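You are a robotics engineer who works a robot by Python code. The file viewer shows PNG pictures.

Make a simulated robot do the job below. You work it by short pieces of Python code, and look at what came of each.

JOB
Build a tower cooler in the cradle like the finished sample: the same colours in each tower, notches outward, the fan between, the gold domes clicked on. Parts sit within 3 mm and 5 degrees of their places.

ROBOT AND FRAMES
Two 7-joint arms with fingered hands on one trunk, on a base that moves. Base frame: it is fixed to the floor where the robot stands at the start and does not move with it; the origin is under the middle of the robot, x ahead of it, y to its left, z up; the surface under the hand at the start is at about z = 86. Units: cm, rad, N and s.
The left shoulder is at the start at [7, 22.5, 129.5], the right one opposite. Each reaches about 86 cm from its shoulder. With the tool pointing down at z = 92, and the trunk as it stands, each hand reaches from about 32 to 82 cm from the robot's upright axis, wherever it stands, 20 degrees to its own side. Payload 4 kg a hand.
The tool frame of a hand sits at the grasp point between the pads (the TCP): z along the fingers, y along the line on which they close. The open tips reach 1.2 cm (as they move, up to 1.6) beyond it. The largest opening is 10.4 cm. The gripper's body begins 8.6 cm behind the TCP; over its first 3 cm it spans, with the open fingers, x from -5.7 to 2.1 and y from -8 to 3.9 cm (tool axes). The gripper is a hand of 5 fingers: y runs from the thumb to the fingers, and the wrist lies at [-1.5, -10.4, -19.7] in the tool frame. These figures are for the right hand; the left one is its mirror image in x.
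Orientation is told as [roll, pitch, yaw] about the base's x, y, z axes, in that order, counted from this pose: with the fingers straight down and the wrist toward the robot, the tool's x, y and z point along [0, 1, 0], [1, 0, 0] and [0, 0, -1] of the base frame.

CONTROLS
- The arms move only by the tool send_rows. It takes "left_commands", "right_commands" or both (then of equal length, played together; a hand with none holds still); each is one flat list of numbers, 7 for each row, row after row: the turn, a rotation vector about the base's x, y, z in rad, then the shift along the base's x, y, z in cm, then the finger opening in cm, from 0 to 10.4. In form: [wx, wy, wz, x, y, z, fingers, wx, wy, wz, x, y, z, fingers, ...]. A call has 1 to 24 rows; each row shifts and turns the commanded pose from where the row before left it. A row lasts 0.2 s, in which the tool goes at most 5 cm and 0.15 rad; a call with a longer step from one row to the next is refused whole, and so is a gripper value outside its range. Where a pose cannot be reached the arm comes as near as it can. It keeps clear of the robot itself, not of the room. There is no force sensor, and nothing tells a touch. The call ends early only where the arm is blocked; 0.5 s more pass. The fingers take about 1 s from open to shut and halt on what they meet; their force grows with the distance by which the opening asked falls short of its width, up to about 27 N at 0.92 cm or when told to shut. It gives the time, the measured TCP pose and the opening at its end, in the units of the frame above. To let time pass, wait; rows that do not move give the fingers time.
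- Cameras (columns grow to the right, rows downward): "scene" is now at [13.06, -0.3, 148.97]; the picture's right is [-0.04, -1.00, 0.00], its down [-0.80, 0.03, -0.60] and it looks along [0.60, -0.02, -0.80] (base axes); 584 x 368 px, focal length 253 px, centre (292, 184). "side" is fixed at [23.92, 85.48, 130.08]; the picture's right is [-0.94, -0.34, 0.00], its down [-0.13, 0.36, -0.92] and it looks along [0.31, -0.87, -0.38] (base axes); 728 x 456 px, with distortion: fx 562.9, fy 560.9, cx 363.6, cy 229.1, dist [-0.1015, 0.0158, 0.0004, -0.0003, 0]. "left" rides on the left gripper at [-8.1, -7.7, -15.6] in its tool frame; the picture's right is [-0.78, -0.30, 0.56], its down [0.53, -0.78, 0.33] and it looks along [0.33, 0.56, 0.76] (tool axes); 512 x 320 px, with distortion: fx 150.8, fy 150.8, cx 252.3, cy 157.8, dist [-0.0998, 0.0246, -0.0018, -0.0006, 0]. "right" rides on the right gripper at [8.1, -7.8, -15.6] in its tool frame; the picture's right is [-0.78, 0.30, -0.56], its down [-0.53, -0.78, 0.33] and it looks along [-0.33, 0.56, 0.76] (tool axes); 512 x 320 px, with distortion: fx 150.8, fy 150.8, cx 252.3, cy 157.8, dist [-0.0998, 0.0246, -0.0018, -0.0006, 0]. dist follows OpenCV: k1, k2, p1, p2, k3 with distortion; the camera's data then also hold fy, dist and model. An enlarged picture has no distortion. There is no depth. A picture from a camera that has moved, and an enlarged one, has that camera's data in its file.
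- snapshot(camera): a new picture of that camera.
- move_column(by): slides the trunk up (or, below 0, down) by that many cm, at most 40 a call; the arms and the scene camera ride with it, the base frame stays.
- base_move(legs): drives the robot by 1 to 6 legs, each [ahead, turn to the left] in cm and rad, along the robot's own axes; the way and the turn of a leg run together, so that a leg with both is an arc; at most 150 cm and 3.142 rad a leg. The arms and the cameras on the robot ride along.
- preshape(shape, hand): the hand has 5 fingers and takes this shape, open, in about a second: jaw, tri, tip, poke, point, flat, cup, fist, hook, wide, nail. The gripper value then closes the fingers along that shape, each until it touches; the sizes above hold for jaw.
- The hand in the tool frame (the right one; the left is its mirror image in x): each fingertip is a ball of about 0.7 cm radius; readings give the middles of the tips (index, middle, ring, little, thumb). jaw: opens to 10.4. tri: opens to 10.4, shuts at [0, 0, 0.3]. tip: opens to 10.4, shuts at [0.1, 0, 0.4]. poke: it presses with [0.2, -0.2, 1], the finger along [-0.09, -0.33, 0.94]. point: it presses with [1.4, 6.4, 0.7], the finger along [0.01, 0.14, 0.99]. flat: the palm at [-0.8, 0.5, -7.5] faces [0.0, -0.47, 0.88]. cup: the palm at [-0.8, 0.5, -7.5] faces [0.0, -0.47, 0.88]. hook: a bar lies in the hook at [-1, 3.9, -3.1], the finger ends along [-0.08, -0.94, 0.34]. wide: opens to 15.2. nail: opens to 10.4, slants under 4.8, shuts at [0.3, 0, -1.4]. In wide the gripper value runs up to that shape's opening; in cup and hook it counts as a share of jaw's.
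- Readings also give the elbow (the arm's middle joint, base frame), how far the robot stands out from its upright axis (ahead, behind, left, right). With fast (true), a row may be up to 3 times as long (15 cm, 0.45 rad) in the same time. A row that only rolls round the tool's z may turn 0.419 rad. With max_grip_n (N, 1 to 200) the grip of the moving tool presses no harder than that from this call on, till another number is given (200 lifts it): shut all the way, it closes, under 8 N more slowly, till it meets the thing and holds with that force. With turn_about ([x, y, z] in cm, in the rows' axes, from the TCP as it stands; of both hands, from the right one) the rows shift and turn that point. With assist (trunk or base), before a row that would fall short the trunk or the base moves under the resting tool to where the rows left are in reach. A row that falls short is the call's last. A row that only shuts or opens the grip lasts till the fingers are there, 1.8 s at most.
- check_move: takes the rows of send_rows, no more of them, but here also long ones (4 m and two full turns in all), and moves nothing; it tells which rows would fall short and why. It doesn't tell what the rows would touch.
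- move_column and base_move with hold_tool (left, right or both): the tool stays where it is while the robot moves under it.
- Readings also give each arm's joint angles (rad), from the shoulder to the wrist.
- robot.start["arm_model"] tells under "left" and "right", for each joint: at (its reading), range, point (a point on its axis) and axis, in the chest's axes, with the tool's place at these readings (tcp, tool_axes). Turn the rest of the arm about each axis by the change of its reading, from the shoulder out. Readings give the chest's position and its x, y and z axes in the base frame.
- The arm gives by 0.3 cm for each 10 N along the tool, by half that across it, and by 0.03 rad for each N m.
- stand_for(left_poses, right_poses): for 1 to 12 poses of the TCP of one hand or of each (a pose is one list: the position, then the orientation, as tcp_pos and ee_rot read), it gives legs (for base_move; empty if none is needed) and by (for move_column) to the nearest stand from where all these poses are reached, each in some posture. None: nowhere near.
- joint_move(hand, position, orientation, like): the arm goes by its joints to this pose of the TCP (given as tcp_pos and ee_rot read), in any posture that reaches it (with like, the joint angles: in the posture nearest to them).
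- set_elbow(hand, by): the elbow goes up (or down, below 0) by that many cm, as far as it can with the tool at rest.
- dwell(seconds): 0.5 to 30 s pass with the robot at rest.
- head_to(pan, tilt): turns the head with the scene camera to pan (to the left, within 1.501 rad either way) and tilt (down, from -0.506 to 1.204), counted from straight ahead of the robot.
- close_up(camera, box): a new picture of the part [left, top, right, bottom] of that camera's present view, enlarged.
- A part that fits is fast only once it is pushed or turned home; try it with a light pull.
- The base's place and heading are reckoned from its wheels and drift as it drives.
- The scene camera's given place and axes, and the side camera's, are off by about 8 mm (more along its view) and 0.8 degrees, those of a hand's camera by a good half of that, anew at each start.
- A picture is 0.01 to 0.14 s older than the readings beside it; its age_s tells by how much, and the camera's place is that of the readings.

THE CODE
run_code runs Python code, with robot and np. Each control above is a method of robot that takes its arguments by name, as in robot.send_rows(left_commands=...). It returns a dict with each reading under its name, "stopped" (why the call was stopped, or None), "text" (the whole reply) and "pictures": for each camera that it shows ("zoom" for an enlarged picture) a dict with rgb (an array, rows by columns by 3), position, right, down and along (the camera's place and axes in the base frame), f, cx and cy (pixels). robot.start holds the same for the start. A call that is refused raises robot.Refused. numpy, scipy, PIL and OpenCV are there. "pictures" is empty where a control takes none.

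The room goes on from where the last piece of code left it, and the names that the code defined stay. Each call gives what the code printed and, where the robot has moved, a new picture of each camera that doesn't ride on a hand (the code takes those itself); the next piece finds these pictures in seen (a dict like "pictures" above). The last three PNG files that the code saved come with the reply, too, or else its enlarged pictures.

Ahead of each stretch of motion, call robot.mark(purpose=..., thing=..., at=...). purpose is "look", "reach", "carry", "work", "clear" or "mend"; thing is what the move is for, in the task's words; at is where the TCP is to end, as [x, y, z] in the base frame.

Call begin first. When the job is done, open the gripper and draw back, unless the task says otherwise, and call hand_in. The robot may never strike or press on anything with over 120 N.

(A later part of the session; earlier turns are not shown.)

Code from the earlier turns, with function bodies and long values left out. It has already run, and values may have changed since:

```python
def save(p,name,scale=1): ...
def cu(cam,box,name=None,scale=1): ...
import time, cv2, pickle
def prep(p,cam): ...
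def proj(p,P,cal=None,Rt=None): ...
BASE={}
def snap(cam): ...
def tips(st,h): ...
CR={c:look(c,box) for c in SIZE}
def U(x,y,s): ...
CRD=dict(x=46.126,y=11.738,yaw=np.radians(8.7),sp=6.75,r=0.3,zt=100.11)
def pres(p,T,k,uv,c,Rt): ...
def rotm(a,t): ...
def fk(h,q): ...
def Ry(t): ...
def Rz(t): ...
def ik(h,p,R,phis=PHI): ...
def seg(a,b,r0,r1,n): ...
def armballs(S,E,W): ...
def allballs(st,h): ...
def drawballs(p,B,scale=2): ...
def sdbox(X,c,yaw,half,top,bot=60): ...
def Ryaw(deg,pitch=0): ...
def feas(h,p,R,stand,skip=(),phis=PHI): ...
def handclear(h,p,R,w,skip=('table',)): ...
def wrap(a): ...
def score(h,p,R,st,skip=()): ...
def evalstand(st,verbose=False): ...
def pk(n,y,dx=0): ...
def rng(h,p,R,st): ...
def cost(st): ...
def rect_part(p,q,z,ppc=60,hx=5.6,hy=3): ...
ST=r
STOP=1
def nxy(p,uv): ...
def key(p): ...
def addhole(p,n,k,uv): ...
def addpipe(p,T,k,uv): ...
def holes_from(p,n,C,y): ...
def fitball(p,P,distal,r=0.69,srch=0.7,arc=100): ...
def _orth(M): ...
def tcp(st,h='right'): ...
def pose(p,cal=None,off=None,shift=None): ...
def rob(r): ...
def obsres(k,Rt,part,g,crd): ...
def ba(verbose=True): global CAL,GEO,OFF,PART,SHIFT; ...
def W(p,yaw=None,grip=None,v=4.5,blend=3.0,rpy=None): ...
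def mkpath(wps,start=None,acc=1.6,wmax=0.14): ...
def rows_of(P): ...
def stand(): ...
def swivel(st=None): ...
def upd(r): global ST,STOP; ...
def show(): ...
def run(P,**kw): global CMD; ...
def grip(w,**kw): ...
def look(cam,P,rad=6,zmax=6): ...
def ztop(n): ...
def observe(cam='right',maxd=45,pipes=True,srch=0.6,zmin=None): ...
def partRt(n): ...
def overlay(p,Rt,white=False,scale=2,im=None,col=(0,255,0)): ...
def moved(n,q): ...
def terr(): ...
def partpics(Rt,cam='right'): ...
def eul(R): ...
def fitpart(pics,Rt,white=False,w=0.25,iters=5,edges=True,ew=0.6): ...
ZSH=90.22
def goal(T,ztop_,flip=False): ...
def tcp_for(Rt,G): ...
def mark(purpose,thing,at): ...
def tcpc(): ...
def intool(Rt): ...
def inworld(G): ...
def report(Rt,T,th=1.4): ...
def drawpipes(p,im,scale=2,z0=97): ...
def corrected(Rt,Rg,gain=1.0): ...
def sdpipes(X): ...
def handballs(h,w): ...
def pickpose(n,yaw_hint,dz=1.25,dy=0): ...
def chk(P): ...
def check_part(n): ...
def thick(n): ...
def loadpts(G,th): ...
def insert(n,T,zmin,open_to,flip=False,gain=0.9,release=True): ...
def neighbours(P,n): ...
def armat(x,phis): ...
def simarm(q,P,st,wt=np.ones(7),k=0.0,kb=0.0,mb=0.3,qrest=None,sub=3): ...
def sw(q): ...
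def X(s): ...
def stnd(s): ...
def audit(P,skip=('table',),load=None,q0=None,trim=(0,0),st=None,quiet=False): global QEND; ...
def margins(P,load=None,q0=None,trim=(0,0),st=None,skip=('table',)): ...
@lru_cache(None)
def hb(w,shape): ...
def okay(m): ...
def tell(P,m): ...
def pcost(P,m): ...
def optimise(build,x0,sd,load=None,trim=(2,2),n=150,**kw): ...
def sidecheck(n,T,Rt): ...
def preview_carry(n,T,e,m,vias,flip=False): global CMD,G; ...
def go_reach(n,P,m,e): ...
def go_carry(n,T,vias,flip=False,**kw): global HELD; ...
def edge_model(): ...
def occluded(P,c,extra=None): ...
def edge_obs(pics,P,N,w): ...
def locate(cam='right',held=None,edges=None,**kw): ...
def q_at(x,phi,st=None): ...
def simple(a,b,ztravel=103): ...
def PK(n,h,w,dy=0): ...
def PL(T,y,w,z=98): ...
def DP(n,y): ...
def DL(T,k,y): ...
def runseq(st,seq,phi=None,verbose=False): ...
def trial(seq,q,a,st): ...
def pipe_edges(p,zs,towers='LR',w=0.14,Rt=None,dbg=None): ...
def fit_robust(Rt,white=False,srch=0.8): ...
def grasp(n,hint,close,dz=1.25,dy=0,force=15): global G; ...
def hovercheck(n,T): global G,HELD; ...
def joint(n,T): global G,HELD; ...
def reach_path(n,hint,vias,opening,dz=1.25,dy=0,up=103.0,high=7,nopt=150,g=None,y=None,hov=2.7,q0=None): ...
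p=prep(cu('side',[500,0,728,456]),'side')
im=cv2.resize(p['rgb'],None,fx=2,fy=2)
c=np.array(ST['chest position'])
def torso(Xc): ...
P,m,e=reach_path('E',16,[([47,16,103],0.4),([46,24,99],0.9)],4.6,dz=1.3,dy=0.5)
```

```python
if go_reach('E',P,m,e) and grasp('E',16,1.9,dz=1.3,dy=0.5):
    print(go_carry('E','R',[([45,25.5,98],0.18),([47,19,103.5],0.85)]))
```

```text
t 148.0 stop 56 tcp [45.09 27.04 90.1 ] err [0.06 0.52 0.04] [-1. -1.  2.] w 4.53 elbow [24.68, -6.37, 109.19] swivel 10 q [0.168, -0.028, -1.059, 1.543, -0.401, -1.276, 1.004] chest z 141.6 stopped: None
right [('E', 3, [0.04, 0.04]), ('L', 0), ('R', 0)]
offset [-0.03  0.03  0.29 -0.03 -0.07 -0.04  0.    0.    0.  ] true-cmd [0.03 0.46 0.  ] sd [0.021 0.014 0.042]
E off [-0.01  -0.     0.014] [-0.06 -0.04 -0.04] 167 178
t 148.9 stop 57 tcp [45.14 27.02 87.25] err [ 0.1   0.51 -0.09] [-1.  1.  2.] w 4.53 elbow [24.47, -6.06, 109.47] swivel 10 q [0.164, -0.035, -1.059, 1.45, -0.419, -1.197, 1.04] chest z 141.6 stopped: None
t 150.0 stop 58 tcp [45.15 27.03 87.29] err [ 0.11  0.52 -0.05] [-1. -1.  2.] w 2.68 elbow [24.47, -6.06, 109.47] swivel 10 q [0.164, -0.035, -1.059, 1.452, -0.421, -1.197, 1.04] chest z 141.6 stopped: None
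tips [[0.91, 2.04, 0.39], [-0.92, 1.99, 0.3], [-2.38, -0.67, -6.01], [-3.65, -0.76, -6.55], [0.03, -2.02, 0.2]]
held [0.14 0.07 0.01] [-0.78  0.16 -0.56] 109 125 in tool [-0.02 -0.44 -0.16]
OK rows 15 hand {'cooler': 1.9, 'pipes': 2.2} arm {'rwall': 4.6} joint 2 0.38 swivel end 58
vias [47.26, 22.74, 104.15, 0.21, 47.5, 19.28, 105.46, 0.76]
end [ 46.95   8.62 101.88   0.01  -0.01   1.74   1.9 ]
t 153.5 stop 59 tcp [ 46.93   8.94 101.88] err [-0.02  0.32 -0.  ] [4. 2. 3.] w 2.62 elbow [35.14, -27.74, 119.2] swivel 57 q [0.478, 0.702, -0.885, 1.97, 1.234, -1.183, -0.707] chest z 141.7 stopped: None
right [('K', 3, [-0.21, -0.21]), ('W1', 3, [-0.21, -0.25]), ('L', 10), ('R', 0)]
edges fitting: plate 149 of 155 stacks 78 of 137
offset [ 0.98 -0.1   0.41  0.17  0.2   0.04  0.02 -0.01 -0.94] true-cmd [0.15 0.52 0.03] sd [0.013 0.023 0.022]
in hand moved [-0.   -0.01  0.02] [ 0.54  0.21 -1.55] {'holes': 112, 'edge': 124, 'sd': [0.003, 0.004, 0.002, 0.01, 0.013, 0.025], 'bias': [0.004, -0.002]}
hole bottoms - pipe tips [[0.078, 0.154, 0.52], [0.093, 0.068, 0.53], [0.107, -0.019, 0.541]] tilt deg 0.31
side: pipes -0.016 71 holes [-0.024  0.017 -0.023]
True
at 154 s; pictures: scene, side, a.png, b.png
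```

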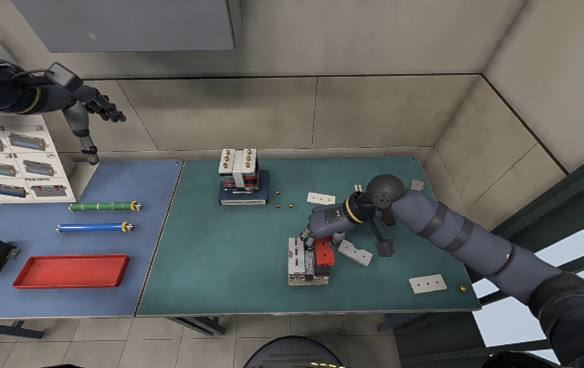

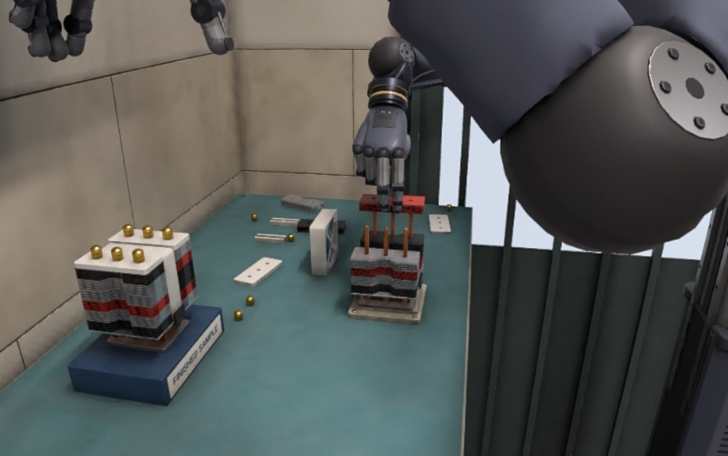

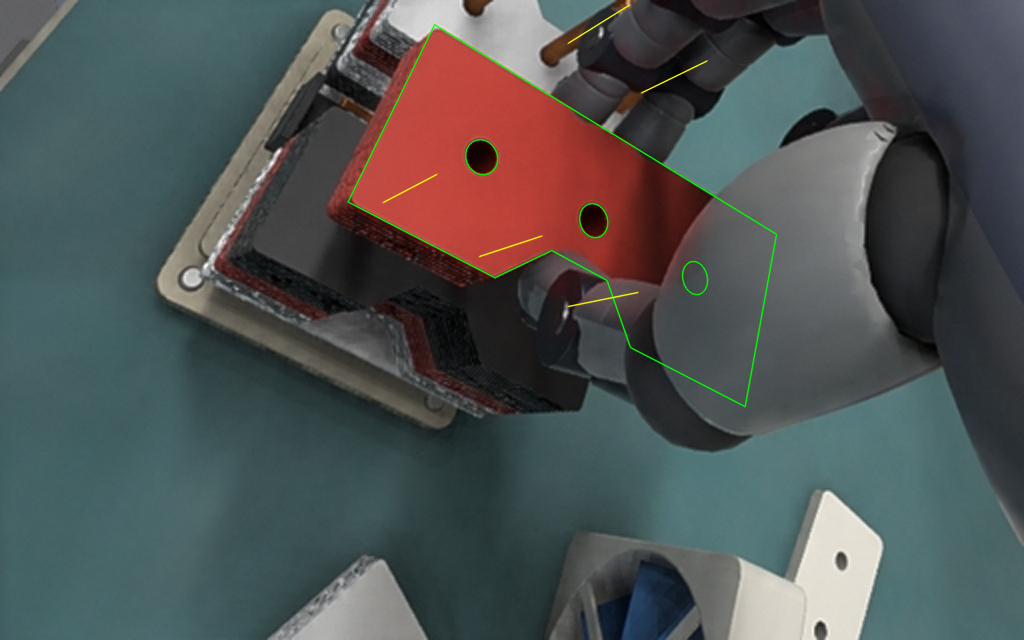

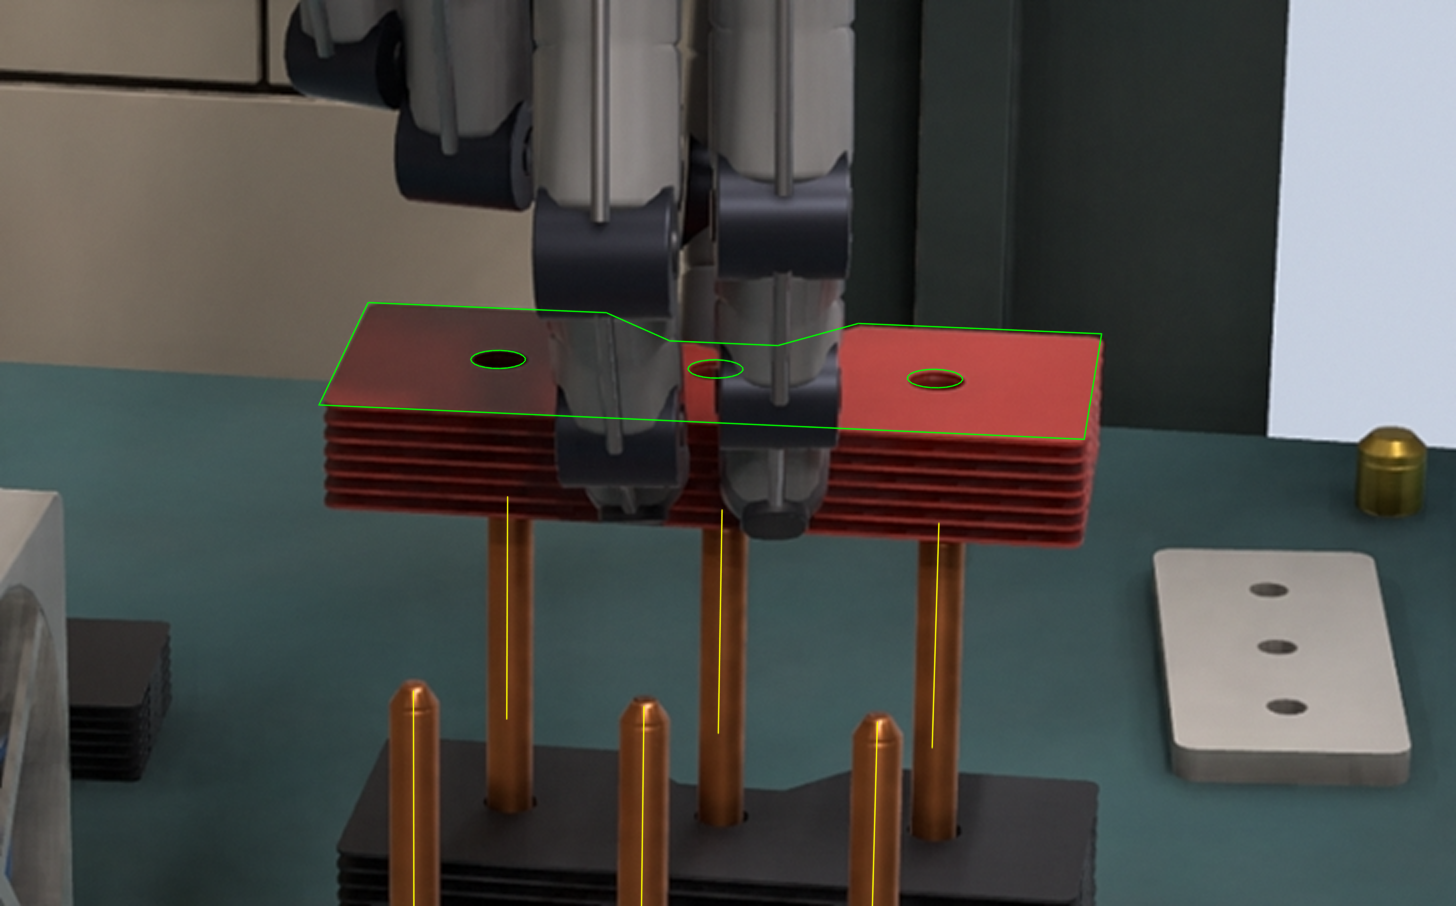

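```python
if insert('E','R',97.7,4.4):
    P,m,e=reach_path('K',-23,[([50,6,103],0.5),([52,1,99],0.95)],4.8,dz=1.3,dy=-0.45)
    preview_carry('K','L',e,m,[([52,-1,99],0.1),([49,9,103],0.6)])
```

```text
t 155.7 stop 60 tcp [46.94  9.08 97.74] err [0.06 0.52 0.04] [-1.  5.  1.] w 2.62 elbow [33.54, -27.6, 117.55] swivel 57 q [0.421, 0.682, -0.909, 1.888, 1.185, -1.1, -0.756] chest z 141.7 stopped: None
slip [-0.   -0.05 -0.  ] [-0.58  0.29  0.91] 75 126 underside 96.48 seat 95.82
t 157.4 stop 61 tcp [46.96  9.09 97.77] err [0.08 0.53 0.07] [-1.  5.  1.] w 4.45 elbow [33.47, -27.76, 117.76] swivel 57 q [0.422, 0.682, -0.909, 1.888, 1.185, -1.1, -0.754] chest z 141.7 stopped: None
tips [[0.88, 2.92, 0.43], [-0.86, 2.88, 0.29], [-2.5, -0.63, -5.69], [-3.69, -0.84, -6.29], [0.03, -3.01, 0.28]]
OK rows 21 hand {'cooler': 2.3, 'pipes': 1.7} arm {'rwall': 4.5} joint 4 0.35 swivel end 21
vias [49.06, 9.47, 102.22, -0.08, 51.55, 6.6, 100.67, 0.67]
nearest loose thing (9.65, 'D')
[[46.9, 8.6, 97.7, 1.7], [46.9, 8.6, 101.7, 1.7], [49.4, 9.1, 102.0, 1.5], [49.9, 8.6, 101.7, 1.3], [50.3, 8.0, 101.4, 1.0], [50.8, 7.4, 101.1, 0.7], [51.3, 6.8, 100.8, 0.4], [51.6, 4.8, 99.4, 0.1], [51.8, 1.3, 96.9, -0.1], [52.0, -2.1, 93.8, -0.4], [52.0, -2.3, 90.1, -0.4]]
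OK rows 20 hand {'cooler': 2.1, 'pipes': 1.8} arm {} joint 4 0.25 swivel end 50
vias [52.14, 0.32, 100.68, 0.2, 50.64, 5.49, 107.03, 0.38]
end [ 46.08  14.46 101.94   0.     0.     1.73   4.8 ]
at 157 s; pictures: scene, side, b.png, a.png
```

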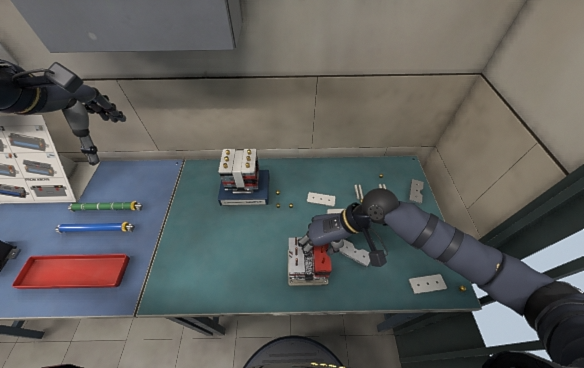

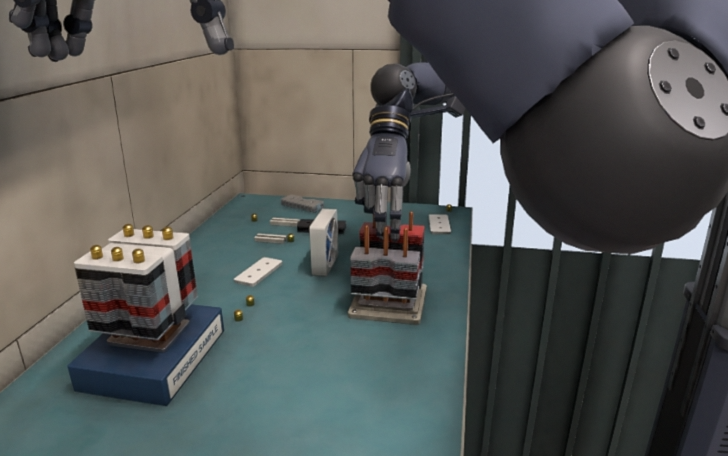

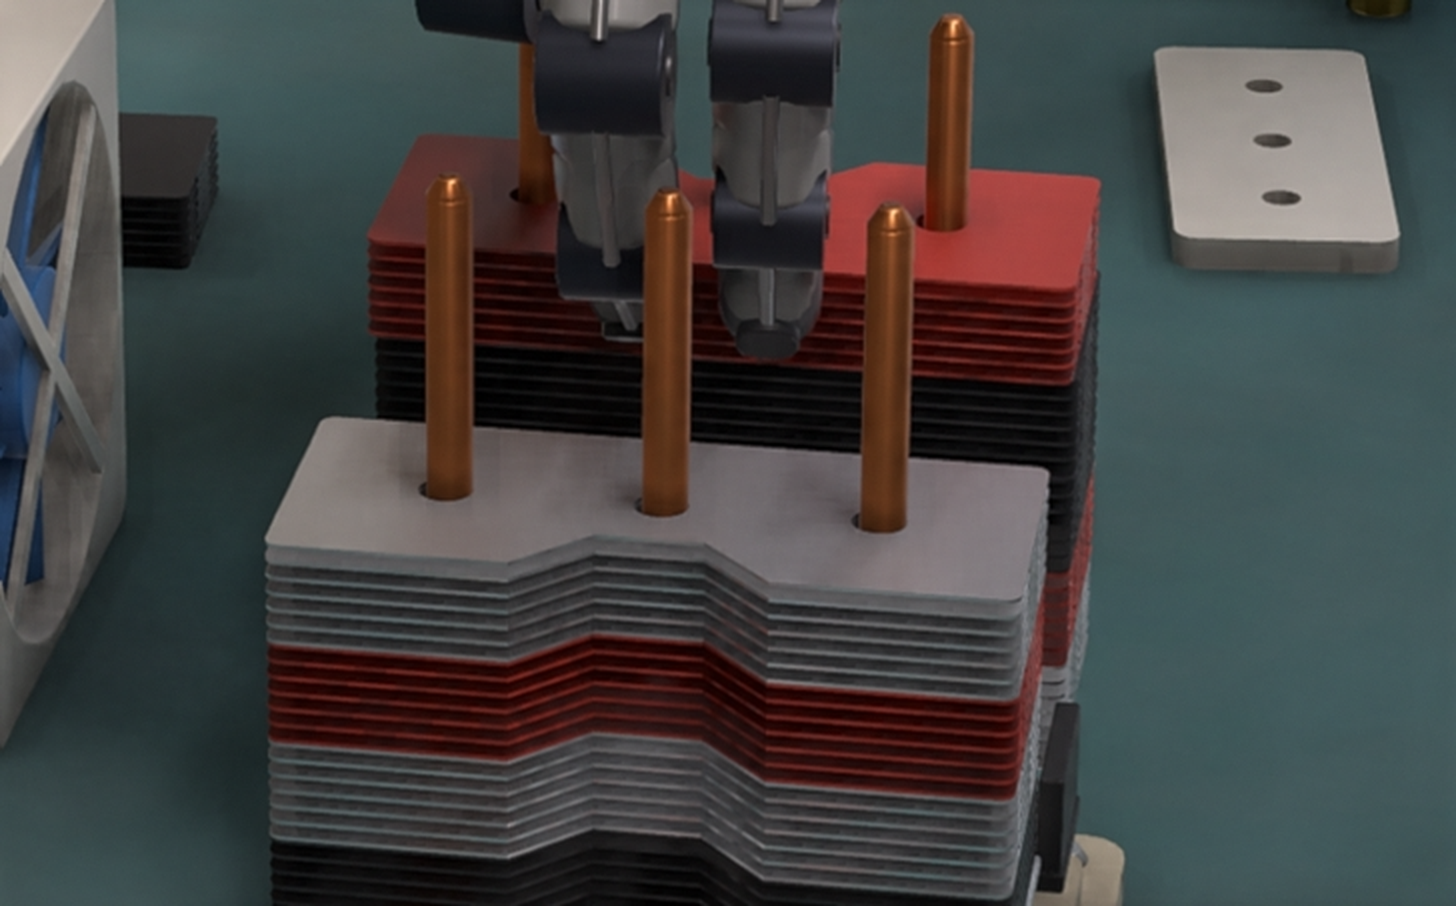

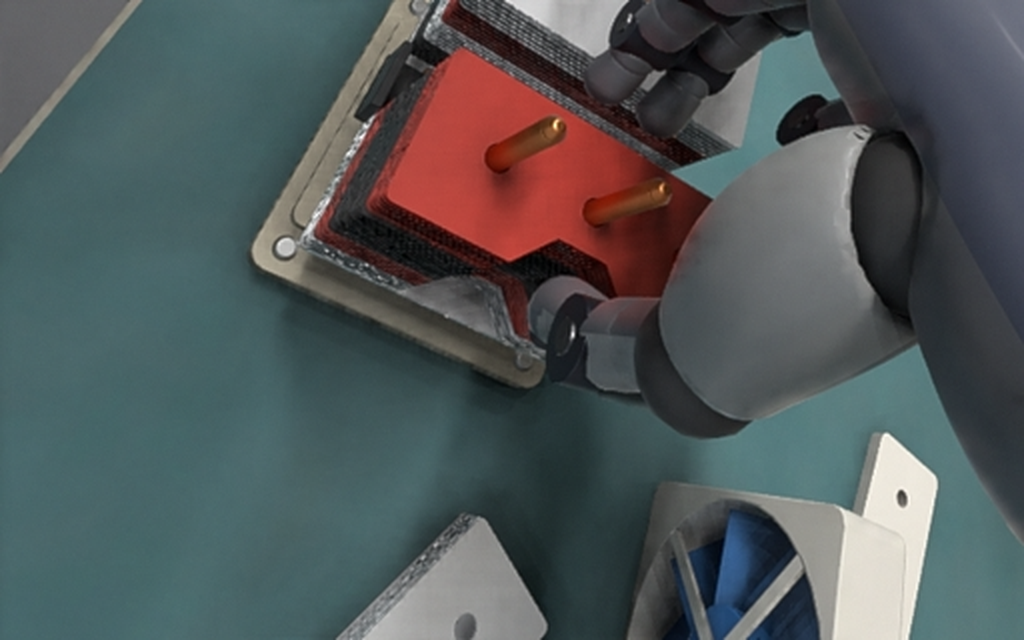

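```python
BIAS=np.array([0.08,0.47,0.0])
if go_reach('K',P,m,e) and grasp('K',-23,2.0,dz=1.3,dy=-0.45):
    print(go_carry('K','L',[([52,-0.5,100],0.2),([50,6,104],0.45)]))
```

```text
t 161.9 stop 62 tcp [51.98 -1.76 90.  ] err [ 0.01  0.5  -0.06] [-0. -1.  5.] w 4.76 elbow [17.89, -19.5, 109.9] swivel 20 q [-0.113, 0.314, -0.517, 1.887, -0.38, -1.358, 1.185] chest z 141.69 stopped: None
right [('D', 3, [0.0, 0.04]), ('K', 2, [0.04, 0.08]), ('W1', 2, [0.0, 0.08])]
edges fitting: plate 6 of 6 stacks 69 of 80
offset [ 1.05 -0.63  1.57 -0.06 -0.07  0.03  0.    0.04  0.  ] true-cmd [-0.06  0.43 -0.02] sd [0.007 0.012 0.017]
K off [-0.005 -0.013 -0.019] [0.28 0.4  0.03] 120 177
t 162.9 stop 63 tcp [51.96 -1.91 87.43] err [-0.05  0.36  0.08] [ 1. -3.  6.] w 4.76 elbow [18.28, -19.28, 109.92] swivel 20 q [-0.113, 0.302, -0.522, 1.796, -0.401, -1.281, 1.218] chest z 141.69 stopped: None
t 164.0 stop 64 tcp [51.95 -1.94 87.43] err [-0.06  0.33  0.08] [ 1. -3.  6.] w 3.21 elbow [18.28, -19.28, 109.92] swivel 20 q [-0.113, 0.302, -0.522, 1.798, -0.401, -1.281, 1.218] chest z 141.69 stopped: None
tips [[0.71, 2.05, 0.32], [-0.88, 2.15, 0.32], [-2.4, -0.74, -6.06], [-3.58, -0.82, -6.54], [0.01, -2.05, 0.16]]
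held [ 0.03 -0.07  0.15] [ 0.89  1.41 -0.37] 75 132 in tool [ 0.09  0.52 -0.16]
OK rows 20 hand {'cooler': 1.7, 'pipes': 1.7} arm {'rwall': 5.5} joint 4 0.19 swivel end 51
vias [49.61, -0.19, 98.88, 0.15, 49.19, 3.59, 104.11, 0.37]
end [ 46.14  14.42 101.85  -0.    -0.03   1.74   2.  ]
t 168.5 stop 65 tcp [ 46.17  14.84 101.73] err [ 0.03  0.42 -0.12] [-2.  2. -1.] w 3.11 elbow [35.97, -23.88, 117.18] swivel 51 q [0.515, 0.553, -0.949, 1.929, 1.119, -1.183, -0.611] chest z 141.72 stopped: None
right [('W1', 3, [-0.12, -0.17]), ('L', 0), ('R', 6)]
edges fitting: plate 155 of 176 stacks 176 of 323
offset [ 1.58  0.08  1.33  0.17  0.12 -0.01  0.03  0.01  0.17] true-cmd [ 0.2   0.54 -0.12] sd [0.015 0.022 0.031]
in hand moved [-0.03 -0.05  0.02] [-0.16  0.01 -2.74] {'holes': 122, 'edge': 137, 'sd': [0.003, 0.003, 0.002, 0.01, 0.015, 0.024], 'bias': [0.005, -0.008]}
hole bottoms - pipe tips [[0.147, -0.112, 0.361], [0.123, 0.02, 0.357], [0.099, 0.152, 0.353]] tilt deg 0.17
side: pipes -0.047 23 holes [-0.016 -0.011]
True
at 169 s; pictures: scene, side, a.png, b.png
```

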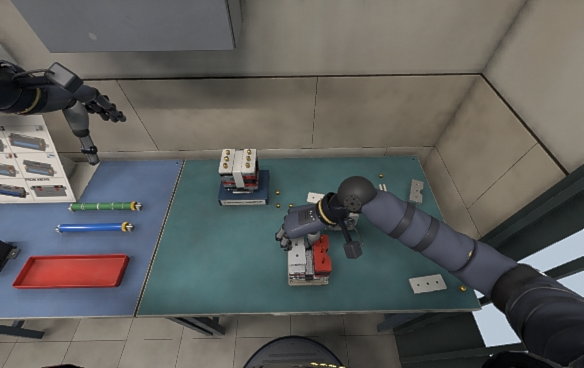

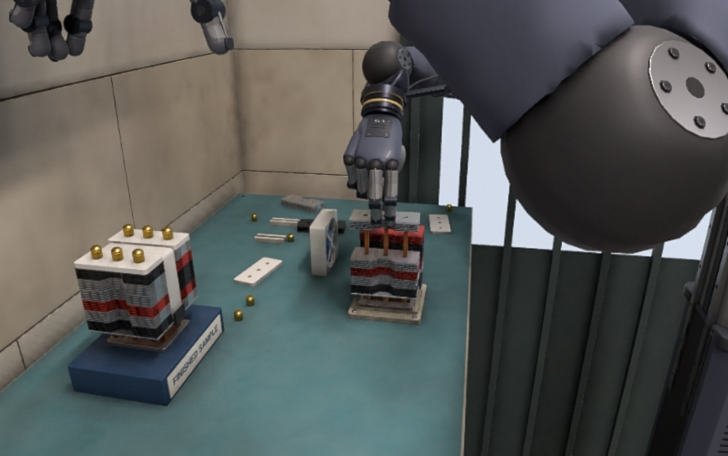

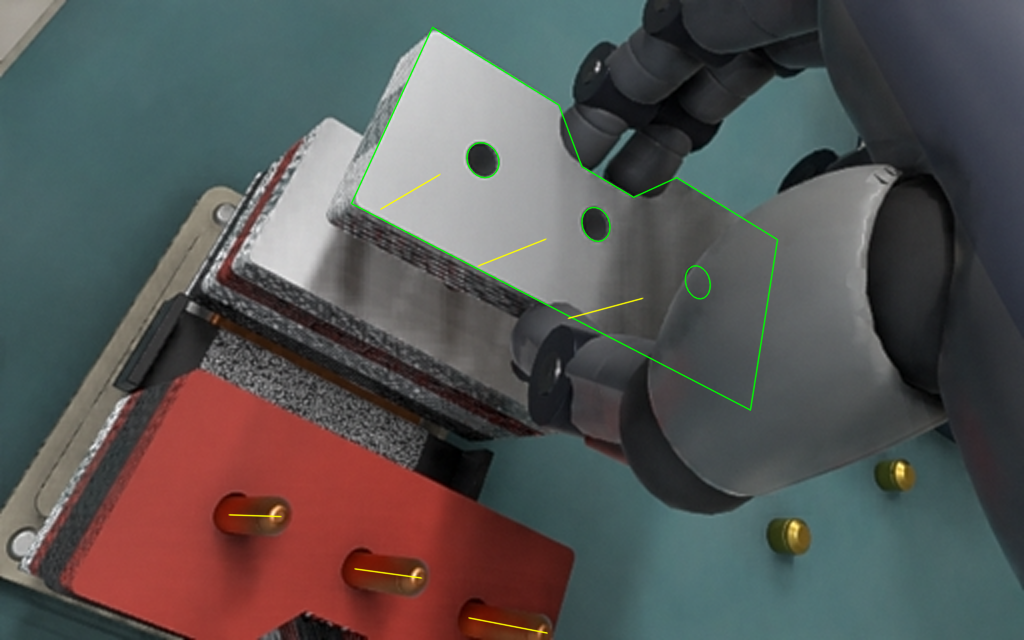

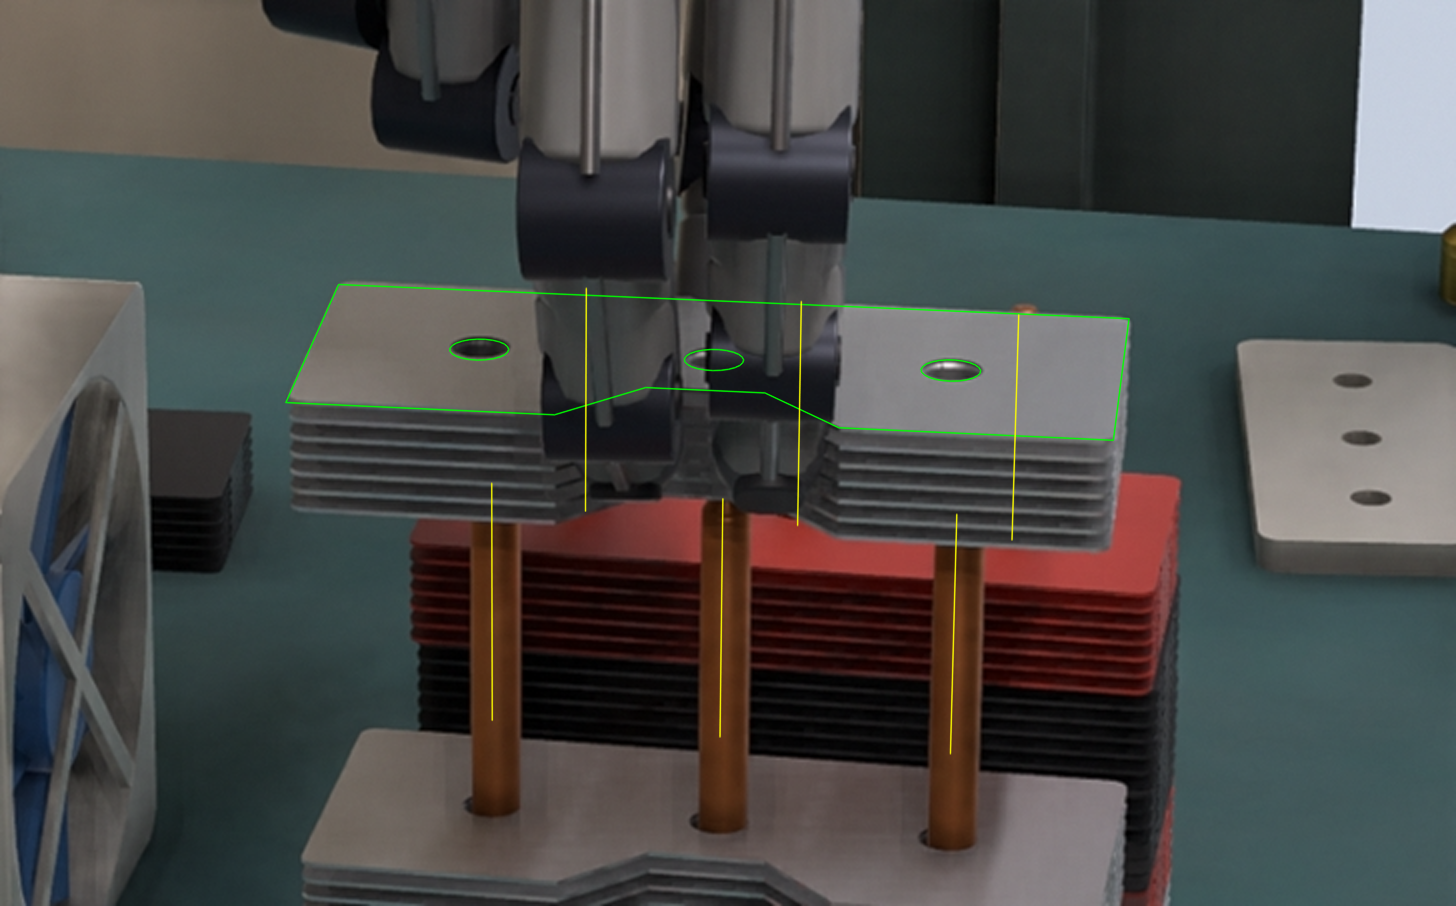

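```python
if insert('K','L',97.65,4.5):
    P,m,e=reach_path('J',-13,[([58,10,103],0.5),([72,-10,99],0.95)],10.4)
    preview_carry('J','R',e,m,[([72,-14,96],0.2),([57,3,103],0.8)])
```

```text
t 170.6 stop 66 tcp [46.02 14.92 97.62] err [ 0.02  0.52 -0.03] [1. 6. 8.] w 3.0 elbow [34.76, -23.3, 116.13] swivel 51 q [0.452, 0.543, -0.974, 1.854, 1.065, -1.091, -0.646] chest z 141.72 stopped: None
slip [-0.   -0.1   0.01] [-0.89 -0.96  1.03] 79 129 underside 96.36 seat 95.82
t 172.1 stop 67 tcp [46.   14.93 97.65] err [0.   0.53 0.  ] [1. 6. 8.] w 4.53 elbow [34.76, -23.3, 116.13] swivel 51 q [0.454, 0.543, -0.974, 1.855, 1.065, -1.093, -0.646] chest z 141.72 stopped: None
tips [[0.78, 2.89, 0.41], [-0.92, 2.98, 0.27], [-2.48, -0.76, -5.52], [-3.59, -0.81, -6.44], [0.03, -3.02, 0.3]]
OK rows 20 hand {'pipes': 1.6} arm {'rwall': 4.9} joint 4 0.47 swivel end 45
vias [57.13, 4.69, 101.94, 0.47, 68.17, -5.42, 98.05, 0.63]
nearest loose thing (8.75, 'D')
[[46.0, 14.4, 97.6, 1.7], [46.0, 14.4, 101.7, 1.7], [48.9, 11.9, 102.7, 1.5], [52.3, 8.9, 102.4, 1.2], [55.8, 5.8, 102.0, 0.9], [61.8, 0.4, 100.3, 0.7], [67.9, -5.9, 98.1, 0.5], [72.4, -13.3, 96.5, 0.2], [76.4, -20.9, 95.0, -0.1], [78.3, -24.6, 91.2, -0.2], [78.3, -24.6, 87.3, -0.2]]
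OK rows 15 hand {'pipes': 1.8} arm {} joint 4 0.23 swivel end 24
vias [68.24, -14.15, 94.93, 0.25, 54.18, 1.56, 102.44, 0.6]
end [ 47.05   8.2  101.87   0.     0.     0.15  10.4 ]
at 172 s; pictures: scene, side, b.png, a.png
```

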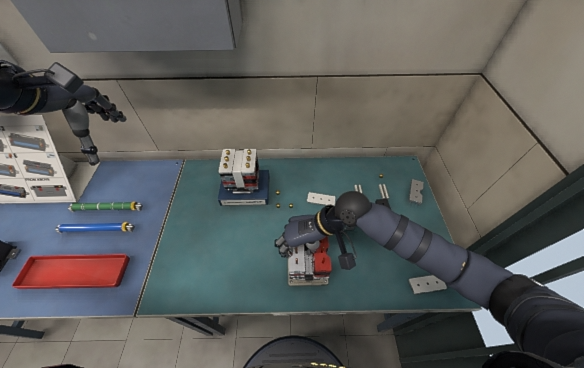

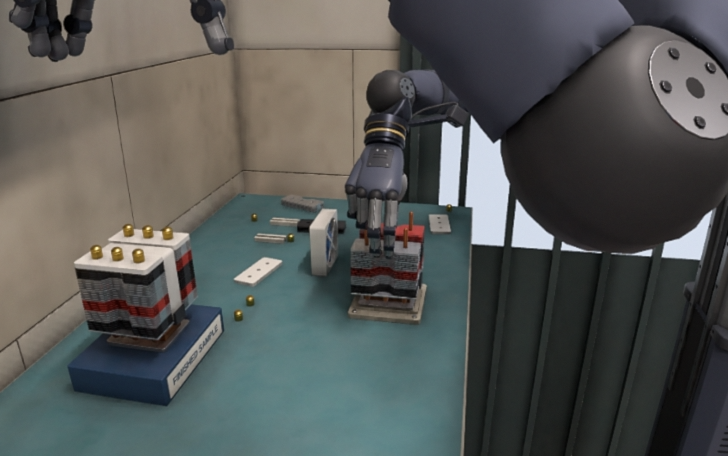

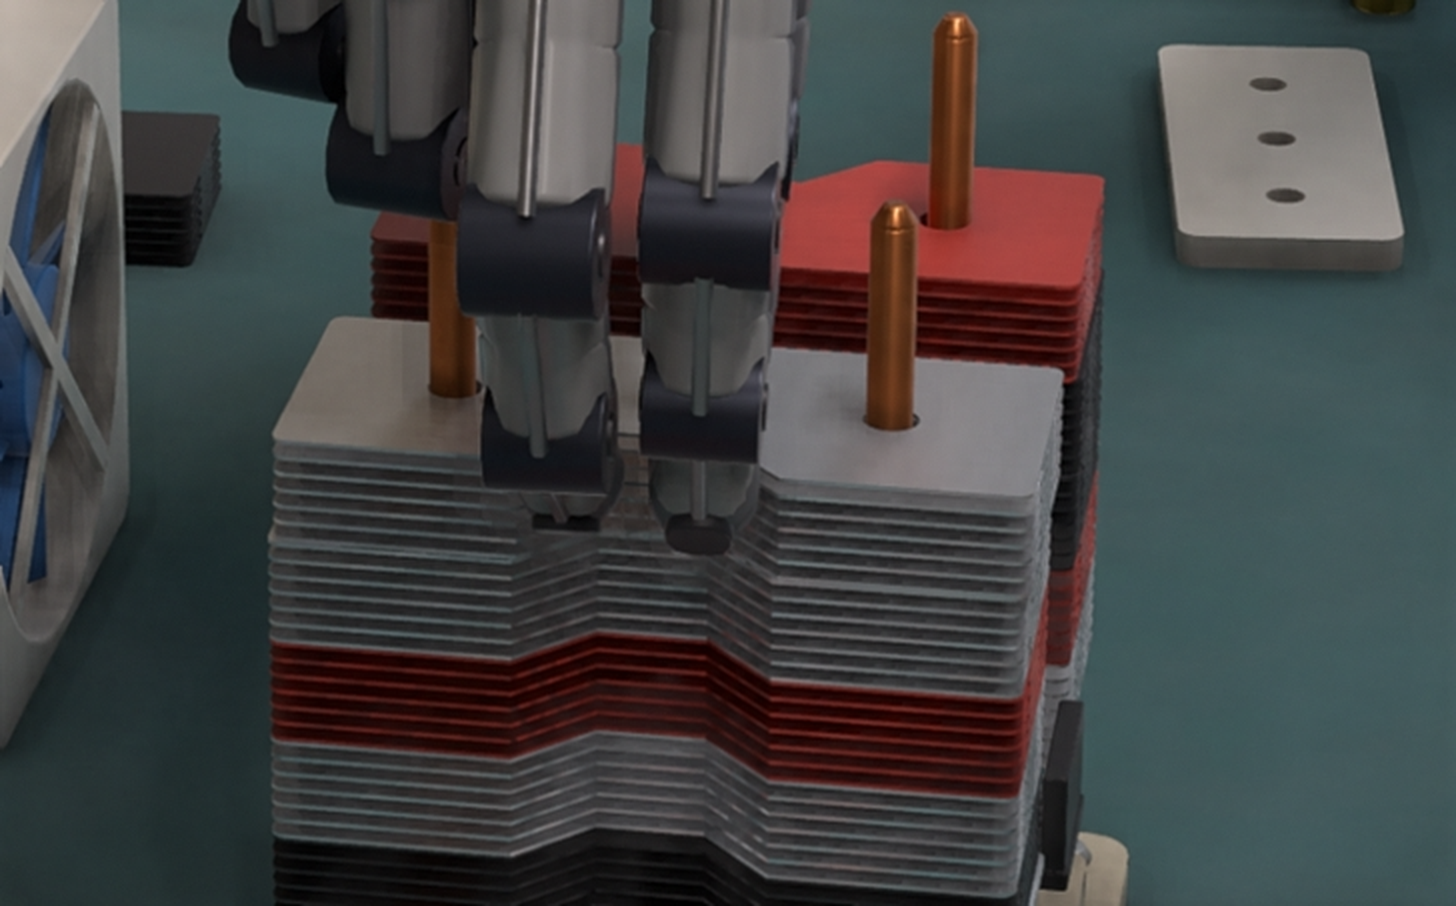

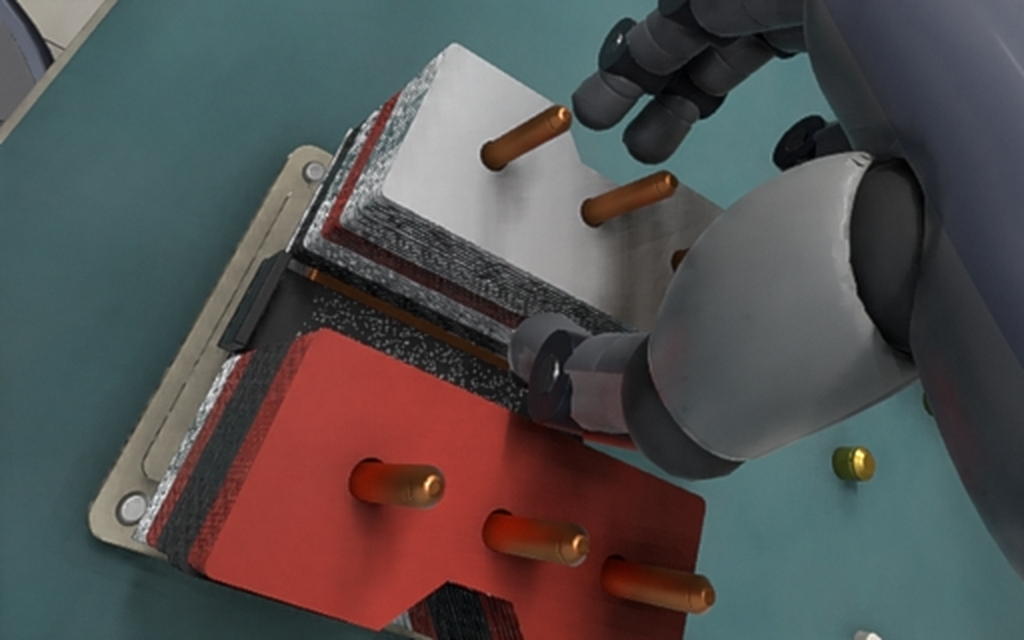

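```python
ok=go_reach('J',P,m,e); print(ok)
def side_pipes(p,c):
    e=pipe_edges(p,np.arange(97.9,99.7,0.15),w=0.2); R,t=pose(p)
    return {(T,k):round(float(np.median([-pres(p,T_,k_,uv,c,(R,t)) for T_,k_,z,uv,r in e if (T_,k_)==(T,k)] or [np.nan])),3) for T in 'LR' for k in(-1,0,1)}
C0=dict(CRD,x=46.477,y=12.010,yaw=0.15126)
print('CRD',CRD)
print('start',side_pipes(CR['side'],C0)); print('now  ',side_pipes(look('side',[46.5,12,98.5],rad=6),C0))
BASE.pop('scene',None); snap('scene'); k=(STOP,'scene'); p=look('scene',[46.5,12,96],rad=7)
keepC=dict(CRD); locate('scene',maxd=130,edges=False,pipes=False); CRD.update(keepC)
print('scene',side_pipes(p,C0)); save(drawpipes(p,overlay(p,goal('L',ZSH+7),im=overlay(p,goal('R',ZSH+7)))),'b.png')
```

```text
t 176.4 stop 68 tcp [ 78.31 -24.06  89.98] err [-0.01  0.53 -0.01] [2. 1. 6.] w 10.17 elbow [37.94, -23.53, 118.39] swivel 45 q [0.571, 0.538, -0.384, 0.838, 0.424, -0.726, 0.403] chest z 141.72 stopped: None
right [('D', 2, [0.04, -0.04]), ('J', 3, [-0.08, 0.0])]
offset [0.67 0.96 2.04 0.07 0.06 0.07 0.   0.   0.  ] true-cmd [0.06 0.59 0.06] sd [0.009 0.011 0.016]
J off [ 0.012 -0.028 -0.011] [-0.09 -0.28  0.22] 79 183
True
CRD {'x': np.float64(46.60709315091071), 'y': np.float64(12.031662564410626), 'yaw': np.float64(0.15471744294436893), 'sp': 6.8, 'r': 0.3, 'zt': 100.11}
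start {('L', -1): nan, ('L', 0): 0.019, ('L', 1): 0.026, ('R', -1): 0.014, ('R', 0): 0.009, ('R', 1): 0.01}
now   {('L', -1): 0.077, ('L', 0): 0.069, ('L', 1): 0.076, ('R', -1): 0.087, ('R', 0): 0.093, ('R', 1): 0.093}
scene [('D', 3, [0.0, -0.04]), ('J', 1, [-0.08, 0.0]), ('W1', 3, [0.0, 0.0]), ('W2', 3, [0.0, 0.0])]
offset [-0.02 -0.4  -0.1   0.01 -0.   -0.    0.    0.    0.  ] true-cmd [0.06 0.59 0.06] sd [0.072 0.074 0.034]
scene {('L', -1): -0.024, ('L', 0): -0.021, ('L', 1): -0.028, ('R', -1): -0.01, ('R', 0): -0.014, ('R', 1): -0.017}
at 176 s; pictures: scene, side, a.png, b.png
```

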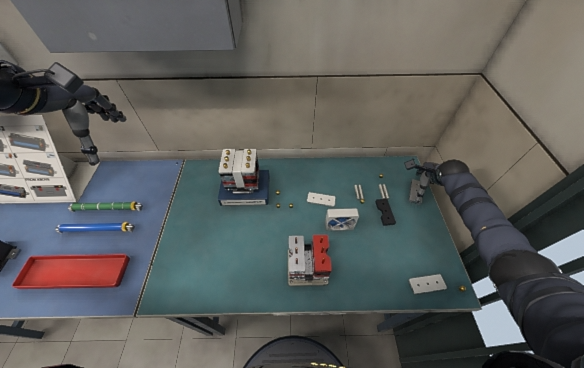

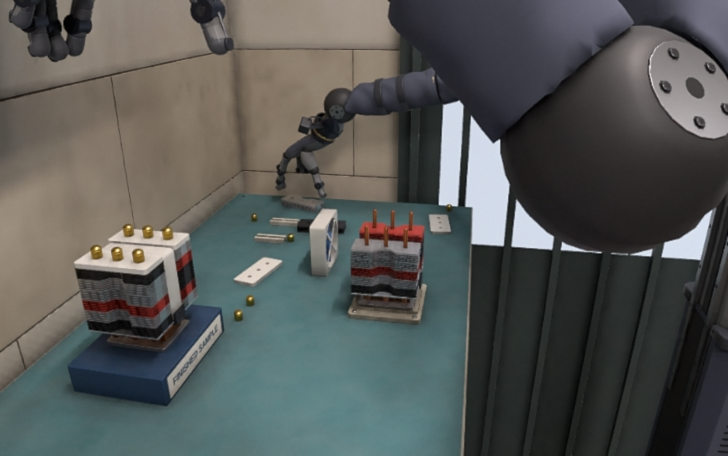

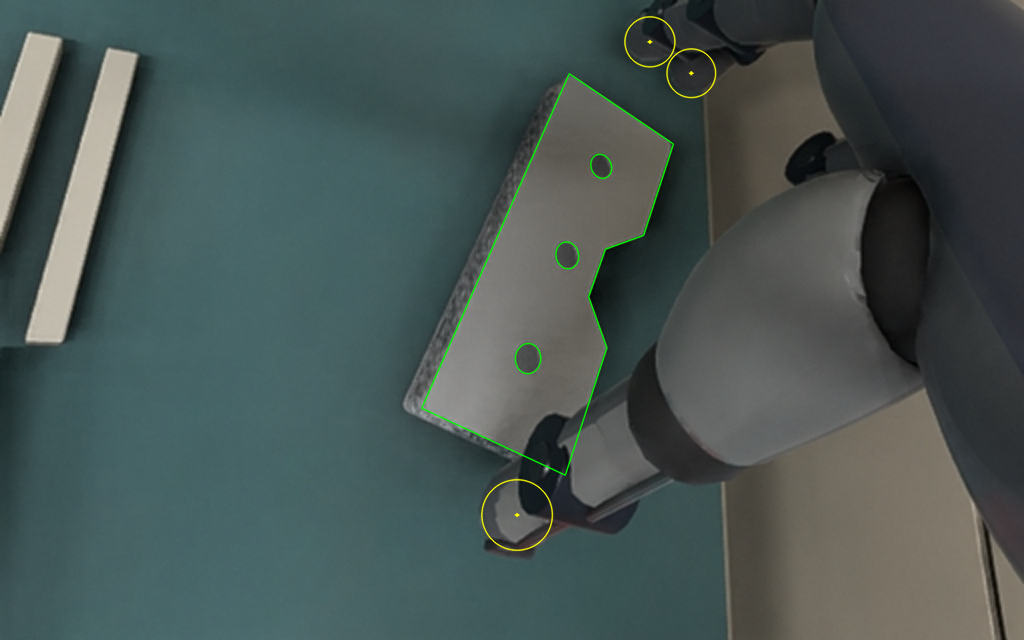

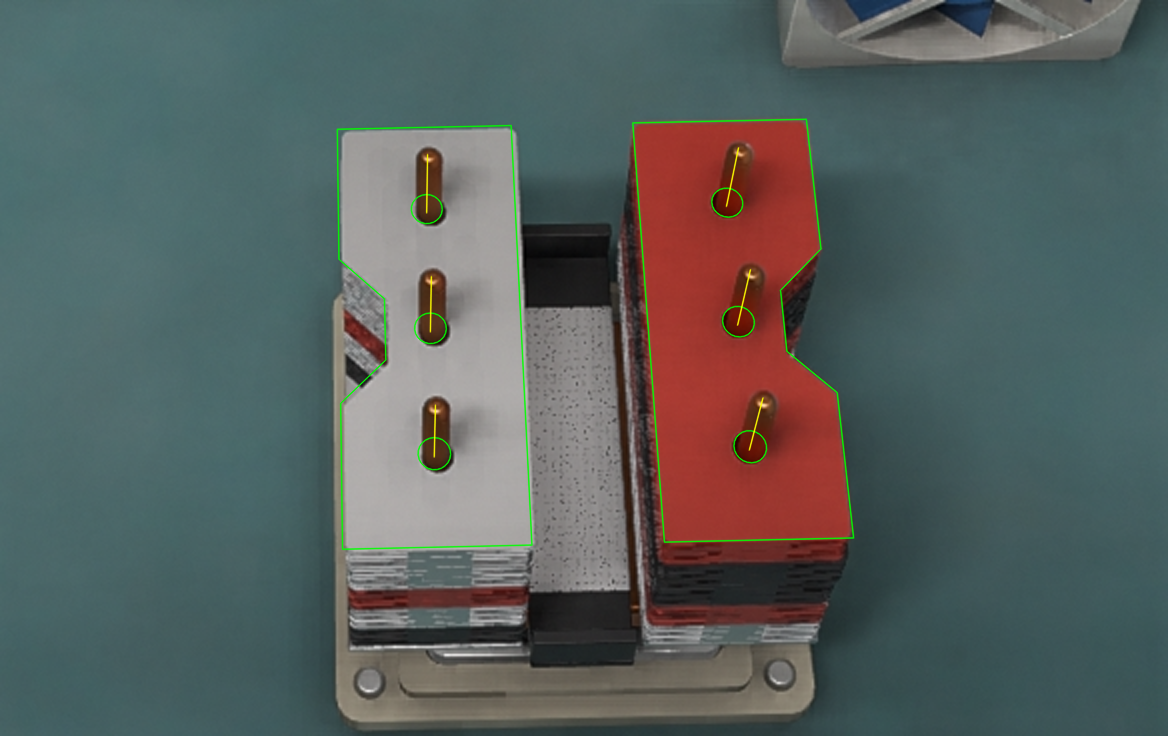

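```python
CRD.update(x=46.55,y=11.995,yaw=0.154)
import inspect
_locate=locate
def locate(cam='right',**kw):
    c0=dict(CRD); _locate(cam,**kw)
    for k in ('x','y','yaw'): CRD[k]=c0[k]+0.35*(CRD[k]-c0[k])
BIAS=np.array([0.08,0.50,0.0])
if grasp('J',-13,8.4):
    print(go_carry('J','R',[([70,-15,95],0.25),([55,2,102.5],0.65)]))
```

```text
t 177.3 stop 69 tcp [ 78.31 -24.08  87.22] err [-0.02  0.59 -0.03] [0. 0. 6.] w 10.17 elbow [38.99, -21.92, 118.35] swivel 44 q [0.606, 0.492, -0.393, 0.684, 0.433, -0.62, 0.356] chest z 141.72 stopped: None
t 178.2 stop 70 tcp [ 78.26 -24.09  87.23] err [-0.07  0.58 -0.02] [0. 1. 6.] w 9.09 elbow [38.99, -21.92, 118.35] swivel 44 q [0.604, 0.492, -0.393, 0.686, 0.431, -0.621, 0.358] chest z 141.72 stopped: None
tips [[0.88, 5.03, 0.4], [-0.83, 5.17, 0.35], [-2.58, -0.73, -5.71], [-3.51, -0.78, -6.26], [-0.03, -5.49, 0.39]]
held [-0.28 -0.    0.  ] [ 0.07 -0.08  0.68] 77 154 in tool [-0.06 -0.13 -0.21]
OK rows 15 hand {'fan': 2.5, 'pipes': 1.8} arm {} joint 4 0.24 swivel end 22
vias [68.22, -14.23, 94.04, 0.07, 51.9, 2.85, 102.43, 0.74]
end [ 47.11   8.21 101.81  -0.     0.     0.15   8.4 ]
t 181.6 stop 71 tcp [ 47.08   8.73 101.84] err [-0.03  0.52  0.03] [3. 0. 3.] w 8.95 elbow [23.17, -19.66, 110.3] swivel 22 q [0.051, 0.358, -0.777, 2.241, -0.188, -1.587, 0.829] chest z 141.67 stopped: None
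right [('L', 15), ('R', 0)]
edges fitting: plate 128 of 131 stacks 79 of 282
offset [ 0.15 -0.72 -0.92  0.05  0.02  0.08  0.01  0.   -0.72] true-cmd [0.02 0.54 0.11] sd [0.026 0.023 0.041]
in hand moved [-0.    0.05 -0.  ] [-0.01  0.25  0.42] {'holes': 108, 'edge': 133, 'sd': [0.003, 0.002, 0.001, 0.01, 0.009, 0.02], 'bias': [0.008, -0.005]}
hole bottoms - pipe tips [[-0.016, 0.036, 0.617], [-0.018, 0.05, 0.614], [-0.02, 0.064, 0.611]] tilt deg 0.45
side: pipes 0.008 54 holes []
True
at 182 s; pictures: scene, side, a.png, b.png
```

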